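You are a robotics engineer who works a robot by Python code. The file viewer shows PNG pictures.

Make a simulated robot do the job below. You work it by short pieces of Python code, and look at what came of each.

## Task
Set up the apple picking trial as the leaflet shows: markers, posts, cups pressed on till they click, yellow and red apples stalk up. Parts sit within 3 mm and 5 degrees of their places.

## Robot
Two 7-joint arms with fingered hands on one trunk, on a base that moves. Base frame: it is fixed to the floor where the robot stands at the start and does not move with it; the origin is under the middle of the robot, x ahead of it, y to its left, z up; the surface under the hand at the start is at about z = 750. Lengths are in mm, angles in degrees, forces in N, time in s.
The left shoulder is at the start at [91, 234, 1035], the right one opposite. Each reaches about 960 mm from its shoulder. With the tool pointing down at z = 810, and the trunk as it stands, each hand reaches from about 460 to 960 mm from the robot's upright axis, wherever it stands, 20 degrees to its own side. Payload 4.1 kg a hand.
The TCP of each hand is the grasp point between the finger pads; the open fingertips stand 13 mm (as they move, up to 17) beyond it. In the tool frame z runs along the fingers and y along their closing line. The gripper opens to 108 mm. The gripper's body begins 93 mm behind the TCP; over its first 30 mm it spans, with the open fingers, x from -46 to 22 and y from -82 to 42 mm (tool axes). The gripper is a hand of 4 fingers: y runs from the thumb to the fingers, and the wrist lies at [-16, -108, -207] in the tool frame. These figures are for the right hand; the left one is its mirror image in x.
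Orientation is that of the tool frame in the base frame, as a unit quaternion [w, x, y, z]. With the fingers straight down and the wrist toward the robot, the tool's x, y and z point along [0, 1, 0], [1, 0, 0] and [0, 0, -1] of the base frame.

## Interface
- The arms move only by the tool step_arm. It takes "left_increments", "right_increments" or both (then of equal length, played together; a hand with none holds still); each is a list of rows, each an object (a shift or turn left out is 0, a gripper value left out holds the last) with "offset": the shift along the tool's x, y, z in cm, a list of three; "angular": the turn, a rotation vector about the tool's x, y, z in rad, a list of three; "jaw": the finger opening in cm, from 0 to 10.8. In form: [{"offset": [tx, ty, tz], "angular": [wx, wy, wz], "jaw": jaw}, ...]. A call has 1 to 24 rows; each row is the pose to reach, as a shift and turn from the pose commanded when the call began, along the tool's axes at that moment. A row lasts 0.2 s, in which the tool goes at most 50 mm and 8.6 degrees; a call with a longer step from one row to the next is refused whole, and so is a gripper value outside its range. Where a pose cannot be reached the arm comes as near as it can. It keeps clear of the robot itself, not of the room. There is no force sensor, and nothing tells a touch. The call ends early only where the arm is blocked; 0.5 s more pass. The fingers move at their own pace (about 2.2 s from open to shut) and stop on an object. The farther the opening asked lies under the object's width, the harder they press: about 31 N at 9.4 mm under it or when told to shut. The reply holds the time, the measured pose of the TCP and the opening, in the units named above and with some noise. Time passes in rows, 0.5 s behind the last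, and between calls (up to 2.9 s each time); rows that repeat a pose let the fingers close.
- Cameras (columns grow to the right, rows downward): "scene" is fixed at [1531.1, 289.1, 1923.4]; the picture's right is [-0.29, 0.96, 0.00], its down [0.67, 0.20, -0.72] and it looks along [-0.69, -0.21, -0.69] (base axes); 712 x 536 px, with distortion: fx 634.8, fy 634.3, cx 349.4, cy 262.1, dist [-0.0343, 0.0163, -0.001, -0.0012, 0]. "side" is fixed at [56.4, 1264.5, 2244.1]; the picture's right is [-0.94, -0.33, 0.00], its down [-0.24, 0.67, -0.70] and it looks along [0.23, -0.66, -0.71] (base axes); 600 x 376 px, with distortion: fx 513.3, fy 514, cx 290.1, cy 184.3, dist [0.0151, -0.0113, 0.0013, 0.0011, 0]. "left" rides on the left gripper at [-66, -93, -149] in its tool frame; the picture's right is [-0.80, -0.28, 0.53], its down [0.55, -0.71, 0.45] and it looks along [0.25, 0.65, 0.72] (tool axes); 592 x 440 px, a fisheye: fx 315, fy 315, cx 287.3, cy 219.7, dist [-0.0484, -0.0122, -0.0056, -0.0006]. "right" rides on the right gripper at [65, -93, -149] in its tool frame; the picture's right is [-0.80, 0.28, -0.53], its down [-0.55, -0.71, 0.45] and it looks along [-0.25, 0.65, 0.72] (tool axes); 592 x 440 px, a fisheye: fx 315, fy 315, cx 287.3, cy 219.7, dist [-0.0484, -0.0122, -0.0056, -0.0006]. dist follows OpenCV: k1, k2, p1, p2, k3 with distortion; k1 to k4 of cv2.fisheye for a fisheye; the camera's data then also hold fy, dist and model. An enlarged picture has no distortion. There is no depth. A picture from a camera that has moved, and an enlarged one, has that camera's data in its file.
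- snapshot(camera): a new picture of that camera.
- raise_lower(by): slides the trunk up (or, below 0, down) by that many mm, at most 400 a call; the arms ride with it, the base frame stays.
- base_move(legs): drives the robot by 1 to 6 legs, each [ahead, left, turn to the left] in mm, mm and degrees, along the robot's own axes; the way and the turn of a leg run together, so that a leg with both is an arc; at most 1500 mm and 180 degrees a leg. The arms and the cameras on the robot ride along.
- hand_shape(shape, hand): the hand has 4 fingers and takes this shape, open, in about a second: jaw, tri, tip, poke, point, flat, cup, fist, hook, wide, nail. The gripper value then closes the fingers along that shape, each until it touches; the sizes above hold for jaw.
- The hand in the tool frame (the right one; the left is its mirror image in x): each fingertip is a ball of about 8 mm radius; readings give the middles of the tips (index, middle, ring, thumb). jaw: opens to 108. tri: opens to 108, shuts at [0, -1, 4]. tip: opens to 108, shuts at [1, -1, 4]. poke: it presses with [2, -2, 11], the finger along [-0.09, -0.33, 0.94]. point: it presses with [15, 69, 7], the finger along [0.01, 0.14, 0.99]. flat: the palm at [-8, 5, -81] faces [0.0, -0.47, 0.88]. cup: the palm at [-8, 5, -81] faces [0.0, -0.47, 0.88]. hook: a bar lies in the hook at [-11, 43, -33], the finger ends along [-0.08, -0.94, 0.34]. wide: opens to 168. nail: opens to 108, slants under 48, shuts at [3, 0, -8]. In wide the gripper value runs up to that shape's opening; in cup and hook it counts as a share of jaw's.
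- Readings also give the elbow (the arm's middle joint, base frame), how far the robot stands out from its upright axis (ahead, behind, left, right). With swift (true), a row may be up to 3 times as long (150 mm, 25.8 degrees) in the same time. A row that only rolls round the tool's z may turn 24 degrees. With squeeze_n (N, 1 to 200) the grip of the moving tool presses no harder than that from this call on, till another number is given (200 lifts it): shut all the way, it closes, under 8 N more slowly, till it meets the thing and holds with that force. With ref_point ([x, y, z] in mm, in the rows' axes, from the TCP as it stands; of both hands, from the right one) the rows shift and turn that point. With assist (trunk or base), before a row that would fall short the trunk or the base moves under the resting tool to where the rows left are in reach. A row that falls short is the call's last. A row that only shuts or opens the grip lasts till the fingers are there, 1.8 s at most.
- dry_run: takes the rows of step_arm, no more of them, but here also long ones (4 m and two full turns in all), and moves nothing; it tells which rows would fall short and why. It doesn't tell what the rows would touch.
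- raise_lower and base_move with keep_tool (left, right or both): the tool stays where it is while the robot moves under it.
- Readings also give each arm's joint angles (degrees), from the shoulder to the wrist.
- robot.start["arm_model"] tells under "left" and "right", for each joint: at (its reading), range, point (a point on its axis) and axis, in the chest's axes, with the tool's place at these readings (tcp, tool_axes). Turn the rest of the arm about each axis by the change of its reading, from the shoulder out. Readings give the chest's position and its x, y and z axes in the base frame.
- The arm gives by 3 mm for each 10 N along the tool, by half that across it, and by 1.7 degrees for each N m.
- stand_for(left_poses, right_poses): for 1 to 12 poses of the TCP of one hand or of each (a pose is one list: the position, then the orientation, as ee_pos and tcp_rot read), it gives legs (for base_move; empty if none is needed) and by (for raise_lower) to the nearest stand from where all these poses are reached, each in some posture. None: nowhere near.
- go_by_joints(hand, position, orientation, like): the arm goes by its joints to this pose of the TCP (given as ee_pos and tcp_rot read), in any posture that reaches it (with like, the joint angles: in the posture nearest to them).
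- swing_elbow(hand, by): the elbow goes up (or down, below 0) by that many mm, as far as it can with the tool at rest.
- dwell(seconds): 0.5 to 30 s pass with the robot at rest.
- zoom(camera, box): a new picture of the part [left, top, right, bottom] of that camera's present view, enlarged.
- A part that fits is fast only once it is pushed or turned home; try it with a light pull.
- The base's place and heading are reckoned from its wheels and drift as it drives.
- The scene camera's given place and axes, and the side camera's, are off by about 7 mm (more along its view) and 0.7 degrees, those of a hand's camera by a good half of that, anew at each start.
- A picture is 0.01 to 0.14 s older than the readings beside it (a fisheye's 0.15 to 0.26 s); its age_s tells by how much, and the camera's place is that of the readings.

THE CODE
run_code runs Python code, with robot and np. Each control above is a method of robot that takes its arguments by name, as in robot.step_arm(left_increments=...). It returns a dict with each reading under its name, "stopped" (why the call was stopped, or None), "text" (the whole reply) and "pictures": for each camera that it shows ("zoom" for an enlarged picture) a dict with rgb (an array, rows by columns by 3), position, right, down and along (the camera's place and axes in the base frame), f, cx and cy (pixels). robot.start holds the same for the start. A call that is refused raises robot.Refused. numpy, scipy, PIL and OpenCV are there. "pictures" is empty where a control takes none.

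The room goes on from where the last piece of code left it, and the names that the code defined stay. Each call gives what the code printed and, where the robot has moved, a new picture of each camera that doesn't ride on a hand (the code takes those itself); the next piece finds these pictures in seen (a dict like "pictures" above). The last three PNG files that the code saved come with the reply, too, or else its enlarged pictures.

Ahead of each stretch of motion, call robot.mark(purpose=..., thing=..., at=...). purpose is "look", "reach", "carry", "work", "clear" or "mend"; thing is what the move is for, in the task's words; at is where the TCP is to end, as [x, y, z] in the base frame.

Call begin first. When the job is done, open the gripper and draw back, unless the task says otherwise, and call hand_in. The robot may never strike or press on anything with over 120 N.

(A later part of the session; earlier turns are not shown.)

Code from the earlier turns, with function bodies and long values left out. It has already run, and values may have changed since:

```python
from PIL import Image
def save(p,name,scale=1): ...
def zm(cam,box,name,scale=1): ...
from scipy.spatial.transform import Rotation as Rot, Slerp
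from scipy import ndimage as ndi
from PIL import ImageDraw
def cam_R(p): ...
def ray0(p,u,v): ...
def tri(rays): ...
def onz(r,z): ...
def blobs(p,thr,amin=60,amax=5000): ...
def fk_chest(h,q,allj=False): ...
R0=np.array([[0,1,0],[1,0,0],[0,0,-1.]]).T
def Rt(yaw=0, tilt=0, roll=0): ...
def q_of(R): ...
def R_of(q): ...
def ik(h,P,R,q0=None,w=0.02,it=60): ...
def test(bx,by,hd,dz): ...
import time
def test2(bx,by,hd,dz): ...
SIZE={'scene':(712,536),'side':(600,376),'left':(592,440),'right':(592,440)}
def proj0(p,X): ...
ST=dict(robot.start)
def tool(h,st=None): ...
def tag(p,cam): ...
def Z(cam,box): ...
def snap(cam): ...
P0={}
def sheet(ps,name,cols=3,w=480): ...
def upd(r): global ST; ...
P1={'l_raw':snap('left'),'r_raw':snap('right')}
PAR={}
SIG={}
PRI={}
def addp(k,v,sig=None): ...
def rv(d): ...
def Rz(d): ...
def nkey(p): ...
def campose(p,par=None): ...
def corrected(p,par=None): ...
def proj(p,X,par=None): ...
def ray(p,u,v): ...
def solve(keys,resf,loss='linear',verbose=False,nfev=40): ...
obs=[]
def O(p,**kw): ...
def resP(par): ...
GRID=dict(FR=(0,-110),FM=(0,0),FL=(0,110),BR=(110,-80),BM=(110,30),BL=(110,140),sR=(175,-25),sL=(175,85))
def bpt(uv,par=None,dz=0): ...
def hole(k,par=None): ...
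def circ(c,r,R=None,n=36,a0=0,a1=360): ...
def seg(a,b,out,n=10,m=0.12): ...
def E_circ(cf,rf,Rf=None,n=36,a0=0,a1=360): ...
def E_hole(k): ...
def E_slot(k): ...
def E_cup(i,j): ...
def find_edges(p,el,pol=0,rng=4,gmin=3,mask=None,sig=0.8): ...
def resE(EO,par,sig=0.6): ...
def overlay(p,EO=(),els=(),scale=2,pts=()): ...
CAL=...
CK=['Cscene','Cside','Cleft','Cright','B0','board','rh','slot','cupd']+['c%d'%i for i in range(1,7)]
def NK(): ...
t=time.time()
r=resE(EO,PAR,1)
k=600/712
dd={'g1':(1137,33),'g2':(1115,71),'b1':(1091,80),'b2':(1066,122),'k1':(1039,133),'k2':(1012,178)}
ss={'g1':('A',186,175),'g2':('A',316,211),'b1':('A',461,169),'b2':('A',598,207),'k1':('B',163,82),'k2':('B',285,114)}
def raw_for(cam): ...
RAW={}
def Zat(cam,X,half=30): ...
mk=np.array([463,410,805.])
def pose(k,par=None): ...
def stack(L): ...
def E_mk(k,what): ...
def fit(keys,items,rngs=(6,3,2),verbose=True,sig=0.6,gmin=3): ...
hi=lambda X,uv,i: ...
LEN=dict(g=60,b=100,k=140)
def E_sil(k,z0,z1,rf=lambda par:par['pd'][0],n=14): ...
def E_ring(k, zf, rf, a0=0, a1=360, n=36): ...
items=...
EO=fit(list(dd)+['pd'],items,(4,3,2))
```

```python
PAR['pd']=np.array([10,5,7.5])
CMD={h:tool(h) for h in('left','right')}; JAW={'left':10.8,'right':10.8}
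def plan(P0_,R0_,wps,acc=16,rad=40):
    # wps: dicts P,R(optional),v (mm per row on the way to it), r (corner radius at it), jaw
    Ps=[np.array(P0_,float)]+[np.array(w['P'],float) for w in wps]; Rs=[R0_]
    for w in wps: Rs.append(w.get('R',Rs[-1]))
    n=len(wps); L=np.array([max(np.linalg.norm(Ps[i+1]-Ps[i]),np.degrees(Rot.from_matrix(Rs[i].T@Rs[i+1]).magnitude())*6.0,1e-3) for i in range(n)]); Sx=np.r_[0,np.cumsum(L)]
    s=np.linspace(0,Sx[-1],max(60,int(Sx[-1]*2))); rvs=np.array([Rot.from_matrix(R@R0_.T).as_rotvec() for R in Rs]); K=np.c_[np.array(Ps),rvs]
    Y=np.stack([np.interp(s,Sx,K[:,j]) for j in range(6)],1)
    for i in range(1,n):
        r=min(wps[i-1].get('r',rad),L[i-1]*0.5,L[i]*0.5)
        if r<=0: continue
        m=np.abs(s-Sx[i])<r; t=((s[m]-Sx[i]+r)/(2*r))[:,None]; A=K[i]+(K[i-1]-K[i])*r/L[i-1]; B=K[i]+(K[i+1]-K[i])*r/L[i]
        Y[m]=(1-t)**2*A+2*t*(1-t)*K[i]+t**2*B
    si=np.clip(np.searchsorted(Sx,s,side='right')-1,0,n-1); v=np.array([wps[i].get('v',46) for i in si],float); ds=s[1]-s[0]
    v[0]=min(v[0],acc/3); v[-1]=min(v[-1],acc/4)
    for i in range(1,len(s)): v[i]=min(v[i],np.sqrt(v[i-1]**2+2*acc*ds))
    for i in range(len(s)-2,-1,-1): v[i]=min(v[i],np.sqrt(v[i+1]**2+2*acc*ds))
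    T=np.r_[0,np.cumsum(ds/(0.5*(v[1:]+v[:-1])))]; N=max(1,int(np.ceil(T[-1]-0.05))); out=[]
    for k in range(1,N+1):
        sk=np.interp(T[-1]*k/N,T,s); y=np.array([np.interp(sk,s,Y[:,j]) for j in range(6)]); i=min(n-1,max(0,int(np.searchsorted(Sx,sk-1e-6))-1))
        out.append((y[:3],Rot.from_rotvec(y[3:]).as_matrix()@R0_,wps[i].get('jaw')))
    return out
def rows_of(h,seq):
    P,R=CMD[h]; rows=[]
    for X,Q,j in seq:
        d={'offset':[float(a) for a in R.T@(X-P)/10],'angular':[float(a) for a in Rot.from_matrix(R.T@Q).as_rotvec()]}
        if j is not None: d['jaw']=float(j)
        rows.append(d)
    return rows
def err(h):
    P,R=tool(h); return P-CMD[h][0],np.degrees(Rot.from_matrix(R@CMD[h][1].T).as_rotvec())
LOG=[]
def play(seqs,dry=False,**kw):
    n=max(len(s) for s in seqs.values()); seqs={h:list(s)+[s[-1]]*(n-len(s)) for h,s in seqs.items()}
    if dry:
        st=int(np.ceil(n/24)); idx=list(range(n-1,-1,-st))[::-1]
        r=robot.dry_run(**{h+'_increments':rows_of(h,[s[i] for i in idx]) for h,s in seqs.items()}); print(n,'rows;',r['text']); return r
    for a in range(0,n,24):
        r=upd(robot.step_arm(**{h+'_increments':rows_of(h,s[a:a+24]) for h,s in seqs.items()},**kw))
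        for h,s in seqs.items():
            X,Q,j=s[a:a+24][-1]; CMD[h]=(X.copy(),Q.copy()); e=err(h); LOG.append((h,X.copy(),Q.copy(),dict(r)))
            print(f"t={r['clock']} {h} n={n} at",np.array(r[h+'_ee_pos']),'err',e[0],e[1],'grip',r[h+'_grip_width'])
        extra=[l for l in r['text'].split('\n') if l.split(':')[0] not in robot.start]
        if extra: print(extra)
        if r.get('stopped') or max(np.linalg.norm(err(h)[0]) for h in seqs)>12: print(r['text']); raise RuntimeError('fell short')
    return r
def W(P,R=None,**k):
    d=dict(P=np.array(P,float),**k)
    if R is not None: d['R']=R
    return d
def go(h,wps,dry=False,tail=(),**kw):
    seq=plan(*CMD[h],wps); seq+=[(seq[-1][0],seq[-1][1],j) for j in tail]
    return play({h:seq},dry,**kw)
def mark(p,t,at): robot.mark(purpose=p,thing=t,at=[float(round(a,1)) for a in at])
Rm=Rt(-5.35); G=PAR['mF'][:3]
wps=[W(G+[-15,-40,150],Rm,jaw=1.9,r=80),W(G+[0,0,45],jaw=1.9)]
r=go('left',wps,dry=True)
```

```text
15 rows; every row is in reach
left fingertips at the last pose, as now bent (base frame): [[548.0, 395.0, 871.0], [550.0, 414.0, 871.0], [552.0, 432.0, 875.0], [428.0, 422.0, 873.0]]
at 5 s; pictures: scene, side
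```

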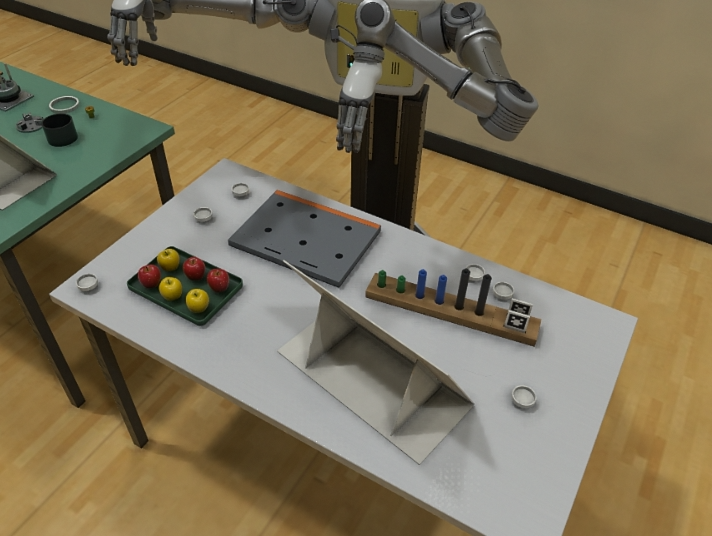

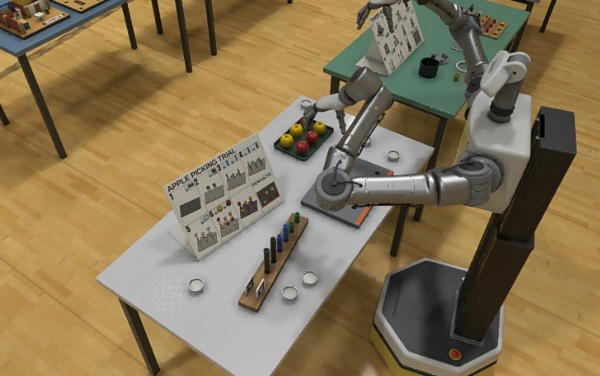

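```python
mark('reach','marker',G+[0,0,-10])
upd(robot.hand_shape(shape='tri',hand='left'))
wps=[W(G+[-15,-40,150],Rm,jaw=1.9,r=80),W(G+[0,0,32],jaw=1.9)]
r=go('left',wps); print(r['text'])
T=tool('left')[0]
P2={'s':Zat('scene',T+[0,0,-15],80),'d':Zat('side',T+[0,0,-15],80),'l':Zat('left',[T,G],45),'l_raw':raw_for('left')}
def tips(h): P,R=tool(h); return np.array(ST[h+'_fingertips'])@R.T+P
def E_ball(X,r):
    def f(par,o):
        d=(o-X)/np.linalg.norm(o-X); a=np.cross(d,[0,0,1.]); a/=np.linalg.norm(a); R=np.stack([a,np.cross(d,a),d],1); P,e=circ(X,r,R,40); return P,e,np.cross(d,e)
    return f
els=[E_ball(X,8) for X in tips('left')]+[E_mk('mF','top'),E_mk('mN','top')]
sheet([overlay(P2[k],els=els) for k in 'sd'],'a.png',2,950); save(overlay(P2['l'],els=els),'b.png'); save(P2['l_raw'],'c.png',1.5)
```

```text
t=10.3 left n=15 at [488.5 408.5 860.7] err [ 0.44 -0.13 -2.29] [-0.16  0.01  0.08] grip 20.3
["left joints allow a turn about the tool's z of: [90.0, -160.0]"]
clock: 10.3
left_ee_pos: [488.5, 408.5, 860.7]
left_tcp_rot: [0.001, 0.739, 0.674, -0.001]
left_grip_width: 20.3
left_shape: tri
left_fingertips: [[-9.6, 16.6, 4.2], [9.8, 17.7, 4.0], [27.2, -8.2, -60.0], [0.7, -18.5, 3.1]]
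left_joint angles: [35.9, 74.4, -51.1, 95.2, 59.0, -41.3, 32.3]
left_elbow: [47.2, 498.1, 1144.4]
right_ee_pos: [343.5, -533.7, 1268.3]
right_tcp_rot: [-0.001, 0.705, 0.709, 0.0]
right_grip_width: 107.8
right_shape: jaw
right_fingertips: [[8.8, 60.6, 3.9], [-9.9, 62.5, 3.7], [-28.2, 61.9, 0.0], [-7.8, -61.4, 2.4]]
right_joint angles: [40.9, 87.0, 4.2, 119.8, 87.7, -99.0, 40.7]
right_elbow: [17.4, -690.6, 1249.8]
left joints allow a turn about the tool's z of: [90.0, -160.0]
trunk travel left (down, up): [-717.0, 223.0]
robot x, y, heading: [-180.8, -88.3, 0.4]
stands out: [732.0, 289.0, 654.0, 681.0]
chest position: [-177.7, -86.6, 1211.3]
chest axes: [[1.0, 0.0045, -0.0032], [-0.0045, 1.0, 0.0], [0.0032, 0.0001, 1.0]]
at 10 s; pictures: scene, side, a.png, b.png, c.png
```

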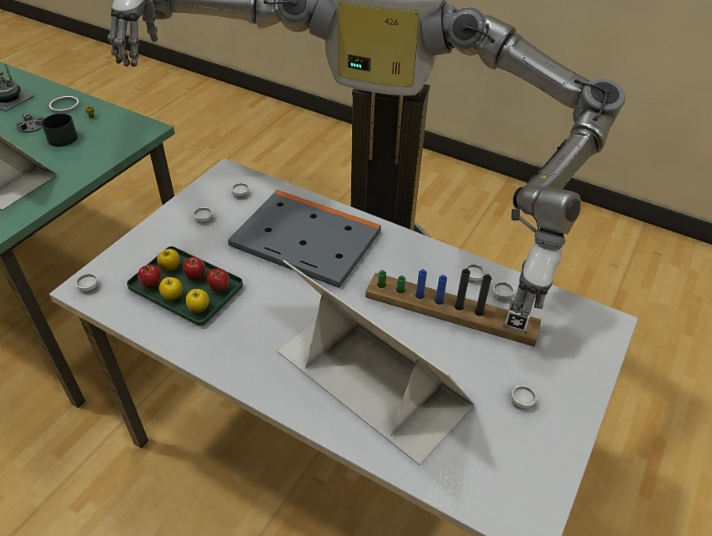

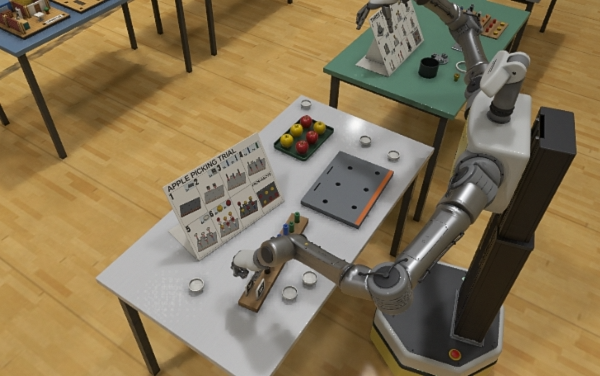

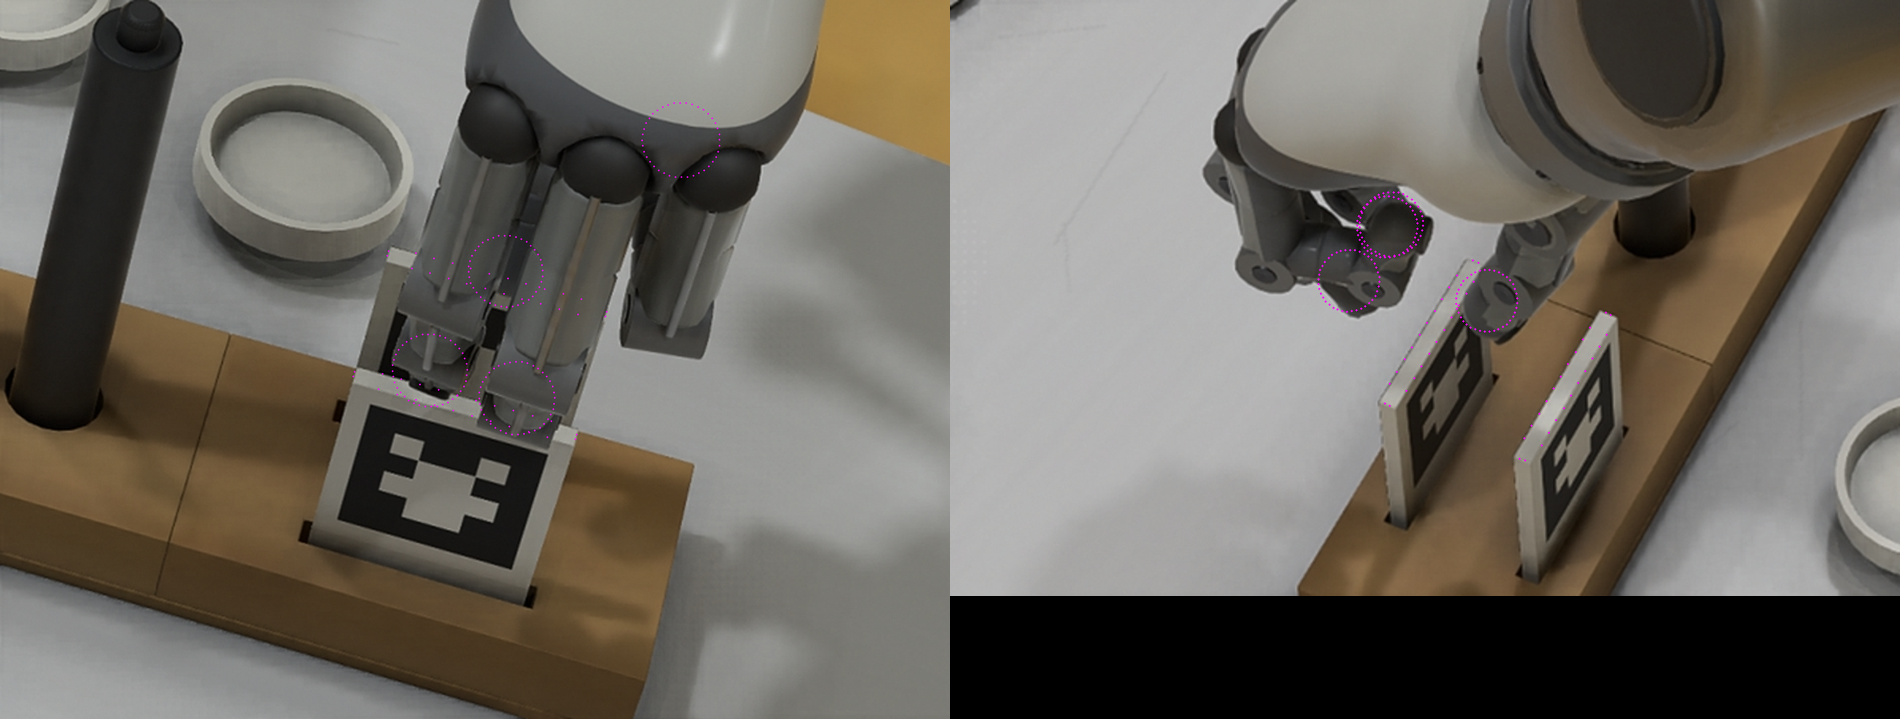

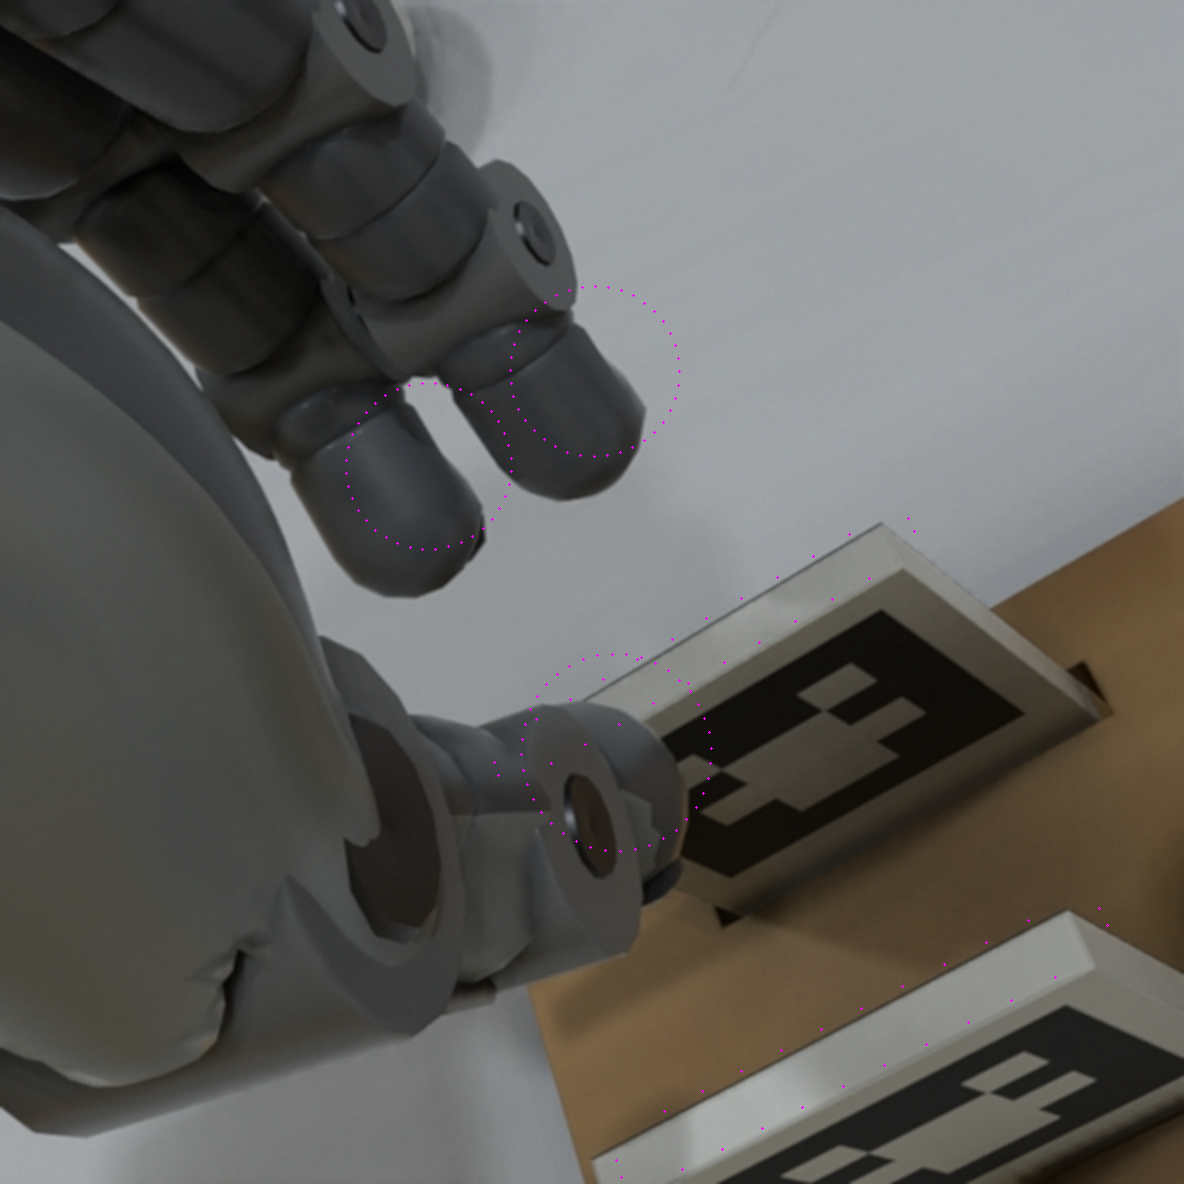

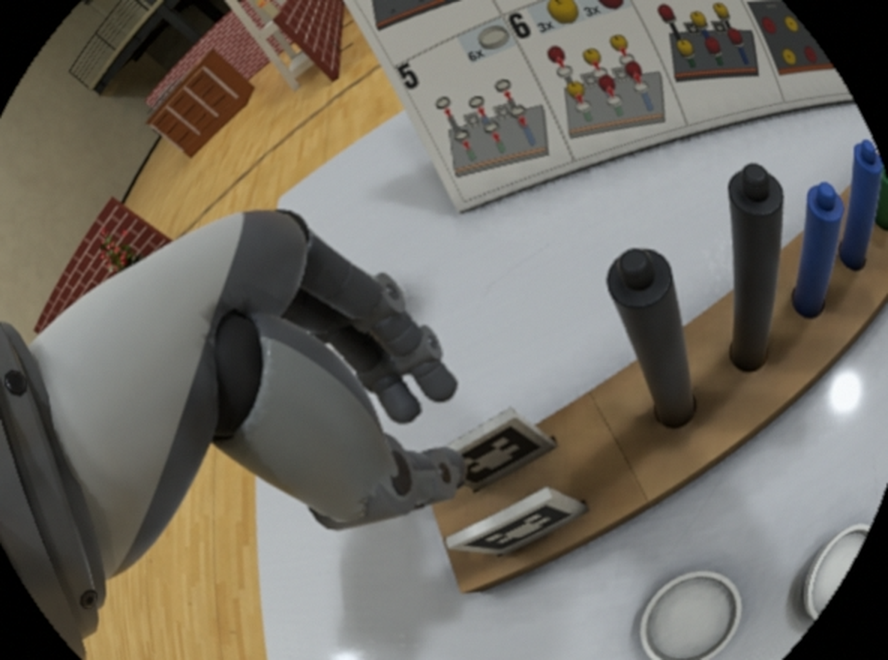

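```python
np.set_printoptions(precision=3,suppress=True,linewidth=160)
for p in [P0['l_raw'],P1['l_raw'],P2['l_raw'],P0['r_raw'],P1['r_raw']]:
    P,R=p['tool']; print(p['cam'],R.T@(p['position']-P),R.T@p['along'],R.T@p['right'])
np.set_printoptions(precision=2,suppress=True,linewidth=160)
P2['r_tips']=Zat('right',tips('right')[[0,3]],18); P2['r_idx']=Zat('right',tips('right')[0],28); P2['r_th']=Zat('right',tips('right')[3],22); P2['l_tips']=Zat('left',tips('left')[[0,1,3]],16)
P2['d_tips']=Zat('side',tips('right')[[0,3]],25)
sheet([overlay(P2[k],els=[E_ball(X,8) for X in tips('right')],scale=1) for k in ['r_idx','r_th','d_tips']]+[overlay(P2['l_tips'],els=[E_ball(X,8) for X in tips('left')],scale=1)],'a.png',2,592)
```

```text
left [ -65.19   -91.91  -148.263] [0.249 0.651 0.717] [-0.798 -0.282  0.533]
left [ -65.92   -92.887 -147.687] [0.25  0.649 0.718] [-0.798 -0.281  0.532]
left [ -64.133  -94.129 -148.732] [0.25  0.647 0.72 ] [-0.798 -0.283  0.532]
right [  64.39   -94.01  -148.258] [-0.246  0.65   0.719] [-0.799  0.283 -0.53 ]
right [  65.186  -93.217 -149.017] [-0.25   0.65   0.718] [-0.796  0.284 -0.534]
at 10 s; pictures: a.png
```

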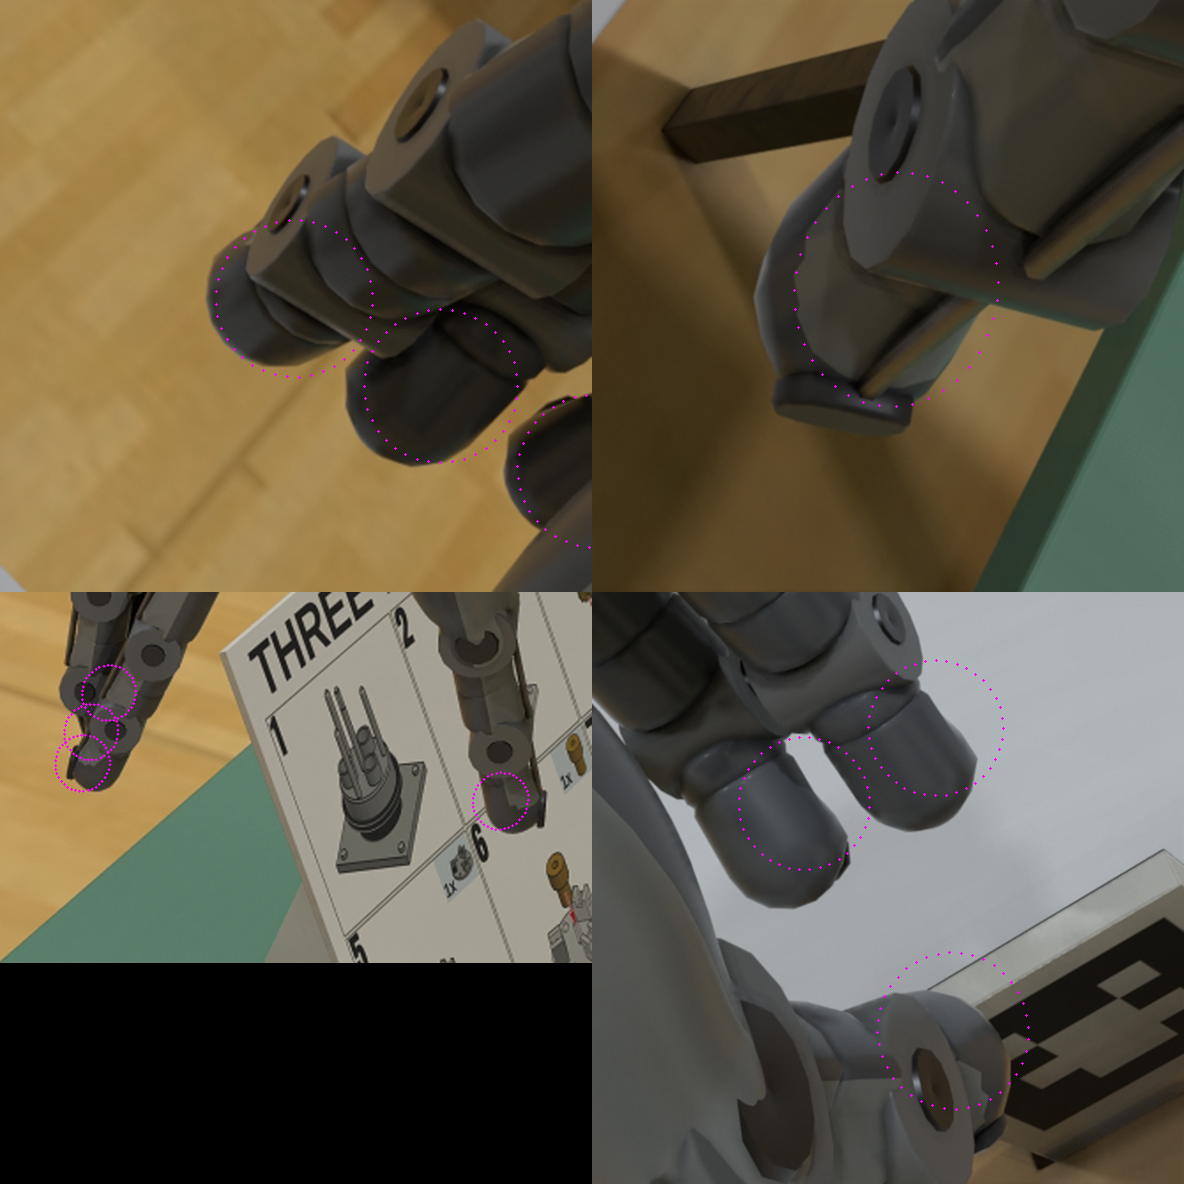

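```python
def mount_R(sg):
    R=np.array([[-0.798,-0.2825*sg,0.5325*sg],[0.549*sg,-0.7065,0.447],[0.249*sg,0.6495,0.7185]]).T; U,_,Vt=np.linalg.svd(R); return U@Vt
MOUNT={'left':(np.array([-65.4,-93.1,-148.6]),mount_R(1)),'right':(np.array([65.2,-93.2,-148.7]),mount_R(-1))}
def toolpose(p,par=None):
    par=par or PAR; m,Rm_=MOUNT[p['cam']]; Rc=cam_R(p); U,_,Vt=np.linalg.svd(Rc); R=U@Vt@Rm_.T; P=np.array(p['position'])-R@m
    n=par.get(nkey(p))
    if n is not None: t=p['tool'][0]; Q=rv(n[3:]); P=t+Q@(P-t)+n[:3]; R=Q@R
    b=par.get('B%d'%p['stand'])
    if b is not None: Q=Rz(b[2]); P=Q@P+[b[0],b[1],0]; R=Q@R
    return P,R
tl=np.array(ST['left_fingertips']); tr=np.array(ST['right_fingertips'])
TIPO=[(P2['l_tips'],P2['l_tips'],tl[0],(320,176),6),(P2['l_tips'],P2['l_tips'],tl[1],(196,254),6),(P2['l_tips'],P2['l_tips'],tl[3],(343,476),7),
(P2['r_idx'],P2['r_idx'],tr[0],(281,293),7),(P2['r_idx'],P2['r_idx'],tr[1],(420,392),7),(P2['r_th'],P2['r_th'],tr[3],(267,295),12),
(P2['d_tips'],P2['r_idx'],tr[0],(97,172),3),(P2['d_tips'],P2['r_idx'],tr[3],(510,215),3),(P2['d'],P2['l_tips'],tl[3],((1494-950)*600/950,308*600/950),2.5)]
def resT(par):
    out=[]
    for p,ph,t,uv,sg in TIPO:
        P,R=toolpose(ph,par); out.append((proj(p,P+R@t,par)[0]-uv)/sg)
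    return np.concatenate(out)
def newN(p):
    if nkey(p) not in PAR: addp(nkey(p),np.zeros(6),[.4,.4,.4,.07,.07,.07])
newN(P2['l']); newN(P2['r_idx'])
P2['l_mk']=Zat('left',[PAR['mF'][:3]-[0,0,25],PAR['mN'][:3]-[0,0,25]],35); P2['l_c']=Zat('left',[np.r_[PAR['c5'],773]],45); P2['r_board']=Z('right',[5,200,100,350]); P2['r_c3']=Z('right',[225,240,285,290])
def locate(p,items,rngs=(14,8,4,2)):
    # free fit of the picture's own pose, to find its edges
    k=nkey(p); newN(p); sg=SIG[k].copy(); SIG[k]=np.array([4,4,4,.15,.15,.15]); EO=fit([k],items,rngs,verbose=False); SIG[k]=sg; print(k,PAR[k]); return EO
visF=lambda X,uv,i: X[1]<415
CAL2=[(P2['l_mk'],E_mk('mF','pat'),1,visF),(P2['l_mk'],E_mk('mN','pat'),1),(P2['l_c'],E_cup(5,0),-1),(P2['l_c'],E_cup(5,1),1)]
EOa=locate(P2['l_mk'],CAL2)
CAL3=[(P2['r_board'],E_hole(k),1) for k in ['BL','BM','BR','FM','FR']]+[(P2['r_c3'],E_cup(3,0),-1),(P2['r_c3'],E_cup(3,1),1)]
EOb=locate(P2['r_board'],CAL3,(5,3,2))
CAL+=[(P1['s_mk'],E_mk('mF','pat'),1),(P1['d_mk'],E_mk('mF','pat'),1),(P1['s_mk'],E_mk('mN','pat'),1,hi),(P1['d_mk'],E_mk('mN','pat'),1),(P1['l_mk'],E_mk('mN','pat'),1)]
def edges(items,rng=2): return [find_edges(it[0],it[1],it[2],rng,mask=it[3] if len(it)>3 else None) for it in items]
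EOall=edges(CAL)+EOa+EOb
old=PAR['board'].copy(); oldm=PAR['mF'].copy()
t=time.time(); s,SD=solve(CK+['mN','mF']+NK(),lambda par:np.r_[resE(EOall,par,1.0),resT(par)],loss='soft_l1',verbose=True,nfev=12)
print(resT(PAR),resE(EOall,PAR,1).std(),time.time()-t)
save(overlay(P2['l_mk'],EOall),'a.png')
```

```text
Nleft10.3 [ 0.55 -2.5   0.16 -0.15  0.   -0.02]
Nright10.3 [-3.07 -1.31  0.59  0.03 -0.07  0.01]
Cscene [-2.7  -5.72  1.07  0.74  0.19 -0.73] +- [0.93 1.53 0.93 0.02 0.02 0.06]
Cside [ 0.68  0.19 -2.85 -0.33  0.34 -0.14] +- [1.68 0.88 1.06 0.02 0.03 0.06]
Cleft [ 1.33 -2.51  2.09 -0.39  0.04 -0.12] +- [0.54 0.47 0.85 0.07 0.08 0.07]
Cright [ 2.7  -1.77 -0.76 -0.16 -0.51 -0.5 ] +- [0.55 0.57 0.82 0.08 0.06 0.07]
B0 [-1.75 -1.43  0.07] +- [0.72 0.93 0.09]
board [ 232.37 -178.86  775.04  -11.22] +- [0.65 0.66 0.72 0.06]
rh [10.2] +- [0.02]
slot [25.41  2.8   0.    0.04] +- [0.1  0.05 0.07 0.11]
cupd [ 25.96  23.38 773.11] +- [0.02 0.02 0.72]
c1 [ 170.2  -427.44] +- [0.78 0.69]
c2 [ 307.67 -483.2 ] +- [0.79 0.65]
c3 [ 637.08 -647.66] +- [0.93 0.69]
c4 [317.23 288.84] +- [0.69 0.64]
c5 [361.31 368.05] +- [0.73 0.65]
c6 [668.99 445.75] +- [0.8 0.7]
mN [449.05 410.27 830.97  -0.06   0.04  -5.24] +- [0.76 0.65 0.72 0.23 0.09 0.1 ]
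mF [488.86 406.66 830.96  -0.01   0.04  -5.23] +- [0.76 0.66 0.72 0.2  0.11 0.18]
Nleft0.0 [-0.37  0.05  0.03  0.01  0.03 -0.  ] +- [0.55 0.38 0.37 0.07 0.08 0.06]
Nright0.0 [ 0.31 -0.07  0.09 -0.03 -0.04 -0.08] +- [0.51 0.38 0.37 0.07 0.08 0.09]
Nleft5.3 [ 0.22  0.41 -0.14  0.01  0.02  0.02] +- [0.39 0.54 0.31 0.06 0.06 0.05]
Nright5.3 [ 0.27  1.07 -0.79  0.01 -0.01  0.03] +- [0.48 0.6  0.53 0.05 0.06 0.05]
Nleft10.3 [-0.01 -1.86  0.04 -0.02 -0.04 -0.  ] +- [0.38 0.59 0.3  0.07 0.07 0.05]
Nright10.3 [-1.23 -0.29  0.58  0.02  0.06  0.03] +- [0.8  0.47 0.52 0.05 0.08 0.05]
[ 0.88 -0.21 -0.38 -0.82 -0.46  0.9  -0.72  1.02  0.51 -0.55  0.85  0.04 -0.99  0.98  2.69 -0.52 -0.58  0.06] 0.189752024606632 36.13985633850098
at 10 s; pictures: a.png
```

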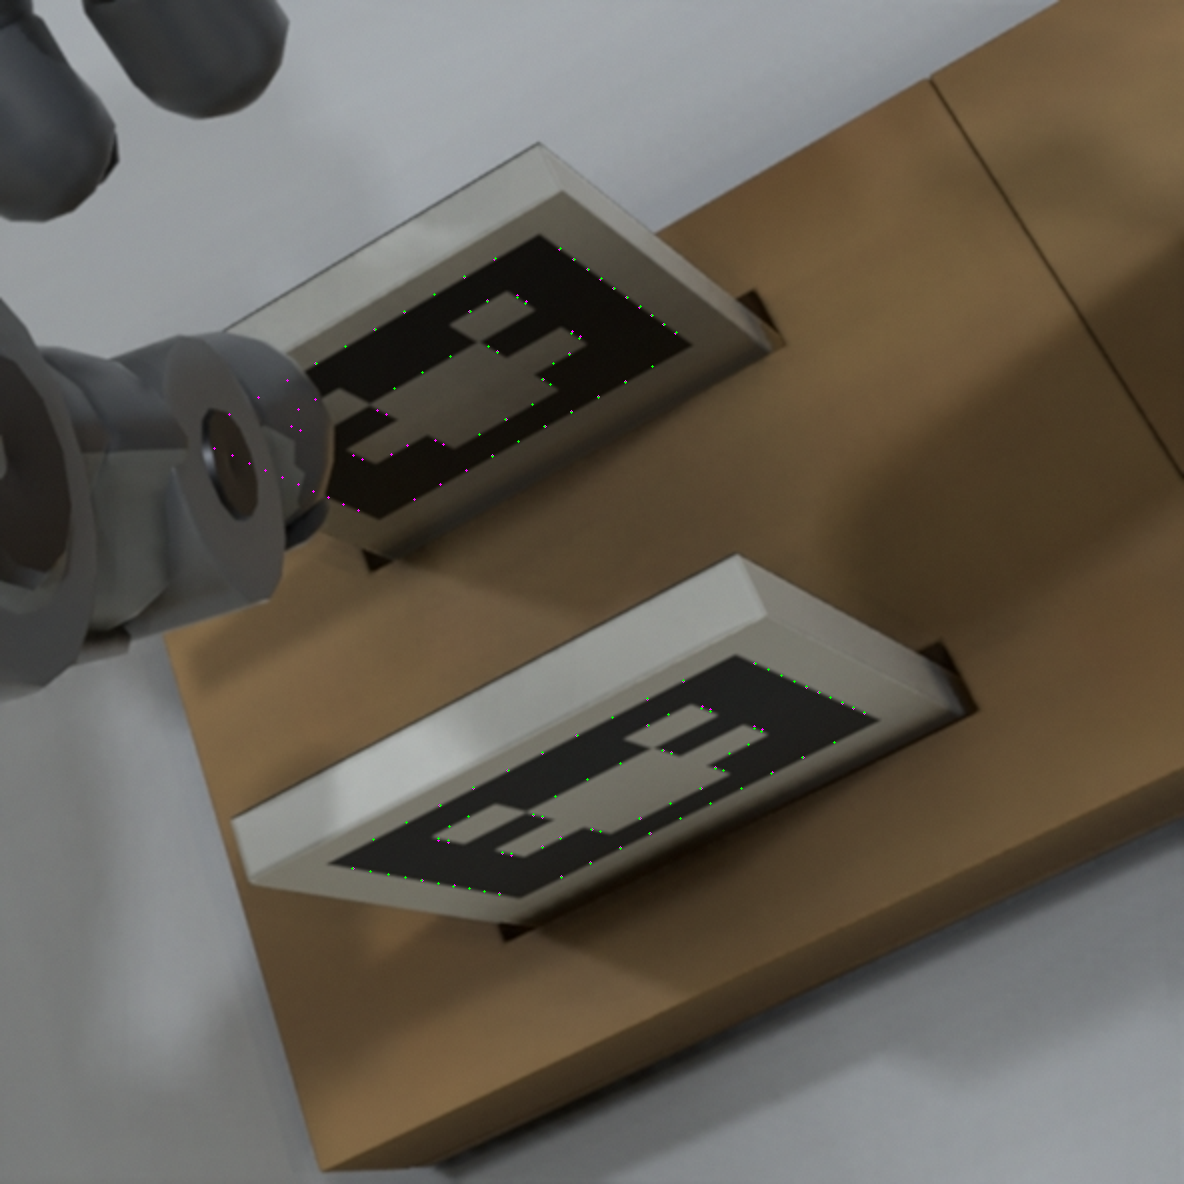

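```python
sh=PAR['board'][:3]-old[:3]
EO=fit(list(dd),[it for n in dd for p in [P1['s_rack'+ss[n][0]],P1['d_rack']] for it in [(p,E_sil(n,-3,-(LEN[n[0]]-26)),0),(p,E_ring(n,lambda par:0,lambda par:par['pd'][0],-130,130),0)]],(3,2))
def sync(h,p):
    P,R=toolpose(p); print('true-cmd',P-CMD[h][0],np.degrees(Rot.from_matrix(R@CMD[h][1].T).as_rotvec())); CMD[h]=(P,R)
sync('left',P2['l_mk'])
Rm=Rt(-5.25); G=PAR['mF'][:3]+Rm@[0,0.7,0]+[0,0,-9.5]
mark('reach','marker',G)
r=go('left',[W(G+[0,0,20],Rm,v=14,r=8),W(G,v=12)],tail=[0],squeeze_n=15); print(ST['left_fingertips'])
def views(h,X,half=(70,70,45),cams='sdh'):
    V={}
    if 's' in cams: V['s']=Zat('scene',X,half[0])
    if 'd' in cams: V['d']=Zat('side',X,half[1])
    if 'h' in cams: V['h']=Zat(h,X,half[2]); newN(V['h'])
    return V
V=views('left',G+[0,0,-15])
els=[E_mk('mF','top'),E_mk('mF','pat')]
sheet([overlay(V[k],els=els) for k in 'sdh'],'a.png',3,640)
```

```text
g1 [438.44  69.95 816.22   1.23   1.15] +- [0.13 0.07 0.17 0.32 0.56]
g2 [443.29 119.84 816.69   0.46   1.7 ] +- [0.14 0.07 0.17 0.91 0.63]
b1 [447.44 169.55 856.29  -0.16   0.79] +- [0.15 0.06 0.17 0.09 0.29]
b2 [452.28 219.37 856.46   0.55  -0.35] +- [0.16 0.07 0.17 0.61 0.32]
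k1 [456.63 269.   896.51   0.48  -0.26] +- [0.14 0.08 0.17 0.56 0.27]
k2 [461.1  318.92 896.77   2.55   1.2 ] +- [0.12 0.09 0.15 0.29 0.29]
n 599 median |res| px 0.28
true-cmd [-0.89 -0.43 -2.32] [-0.14  0.11  0.13]
t=13.2 left n=5 at [489.6 407.8 822.2] err [0.05 1.21 0.74] [-0.24  0.09 -0.02] grip 2.4
["left joints allow a turn about the tool's z of: [80.0, -160.0]"]
[[-9.2, 6.1, 4.3], [10.6, 6.0, 3.7], [27.0, -8.8, -64.5], [-0.5, -9.2, 3.3]]
at 13 s; pictures: scene, side, a.png
```

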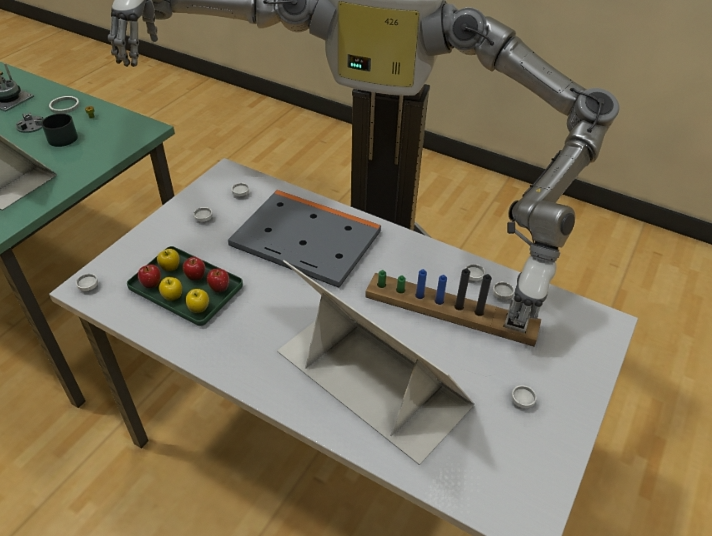

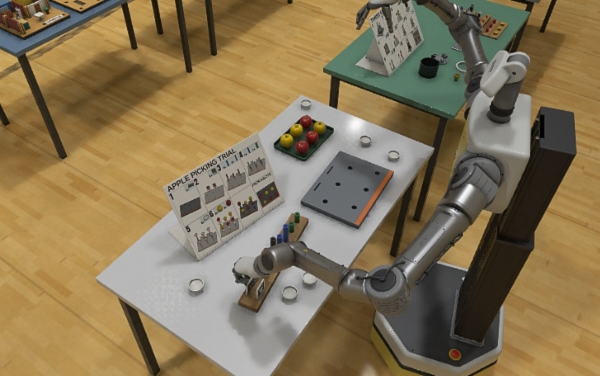

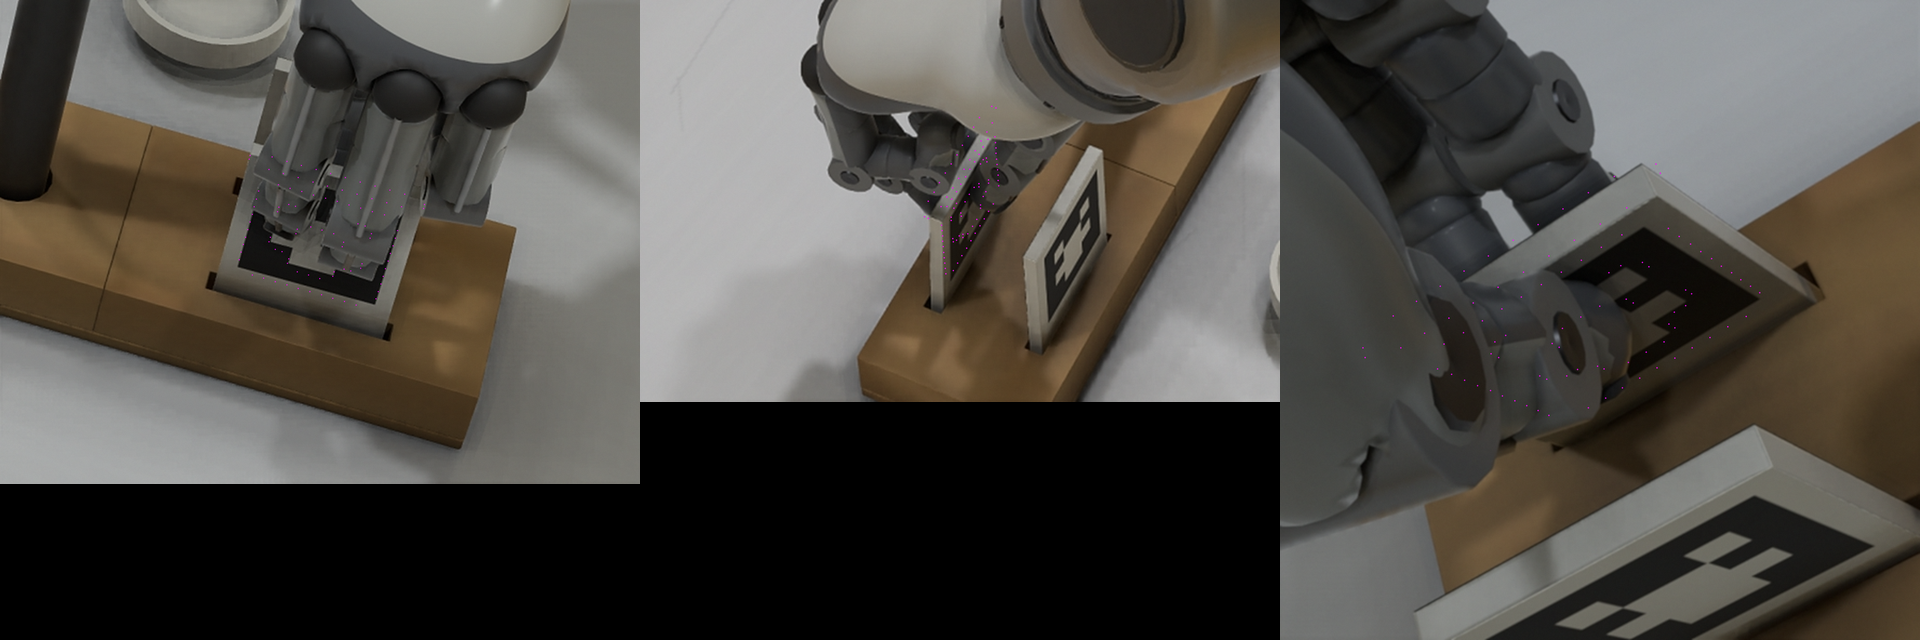

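```python
P,R=CMD['left']; Rb=Rt(PAR['board'][3])
Tg=hole('sR')+Rb@[0,1.6,0]+[0,0,76-9.5+10]
wps=[W(P+[0,0,30],v=14,r=0),W(P+[0,0,185],r=70),W([460,230,1007],Rt(-8),r=80),W(Tg+[0,20,75],Rb,r=50),W(Tg,v=25)]
go('left',wps,dry=True)
mark('carry','marker',Tg+[0,0,-31])
go('left',wps); print(ST['left_fingertips'])
V=views('left',[hole('sR'),hole('sR')+[0,0,60]],(45,45,38))
def carry_pose(key,h,rel):
    P,R=tool(h); Q=R@rel[1]; yaw=np.degrees(np.arctan2(Q[1,0],Q[0,0])); tv=np.degrees(Rot.from_matrix(Q@Rz(-yaw)).as_rotvec()); addp(key,np.r_[P+R@rel[0],tv[:2],yaw])
carry_pose('m1','left',(np.array([0,-1.6,-9.5]),R0.T))
els=[E_mk('m1','top'),E_mk('m1','pat'),E_mk('m1','low'),E_slot('sR')]
sheet([overlay(V[k],els=els) for k in 'sd'],'a.png',2,900); save(overlay(V['h'],els=els),'b.png')
```

```text
25 rows; every row is in reach
left fingertips at the last pose, as now bent (base frame): [[405.0, -246.0, 848.0], [409.0, -228.0, 848.0], [398.0, -208.0, 917.0], [391.0, -235.0, 849.0]]
t=19.2 left n=25 at [ 400.1 -233.2  862.5] err [-0.63  1.62 -0.01] [-0.05 -0.48  0.19] grip 2.2
["left joints allow a turn about the tool's z of: [160.0, -100.0]"]
t=19.9 left n=25 at [ 400.7 -235.5  852. ] err [-0.03  2.25  0.46] [-0.05 -0.48  0.19] grip 2.2
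["left joints allow a turn about the tool's z of: [150.0, -110.0]"]
[[-7.9, 7.4, 4.1], [10.6, 6.0, 3.7], [27.2, -4.5, -71.3], [-0.2, -8.8, 3.0]]
at 20 s; pictures: scene, side, a.png, b.png
```

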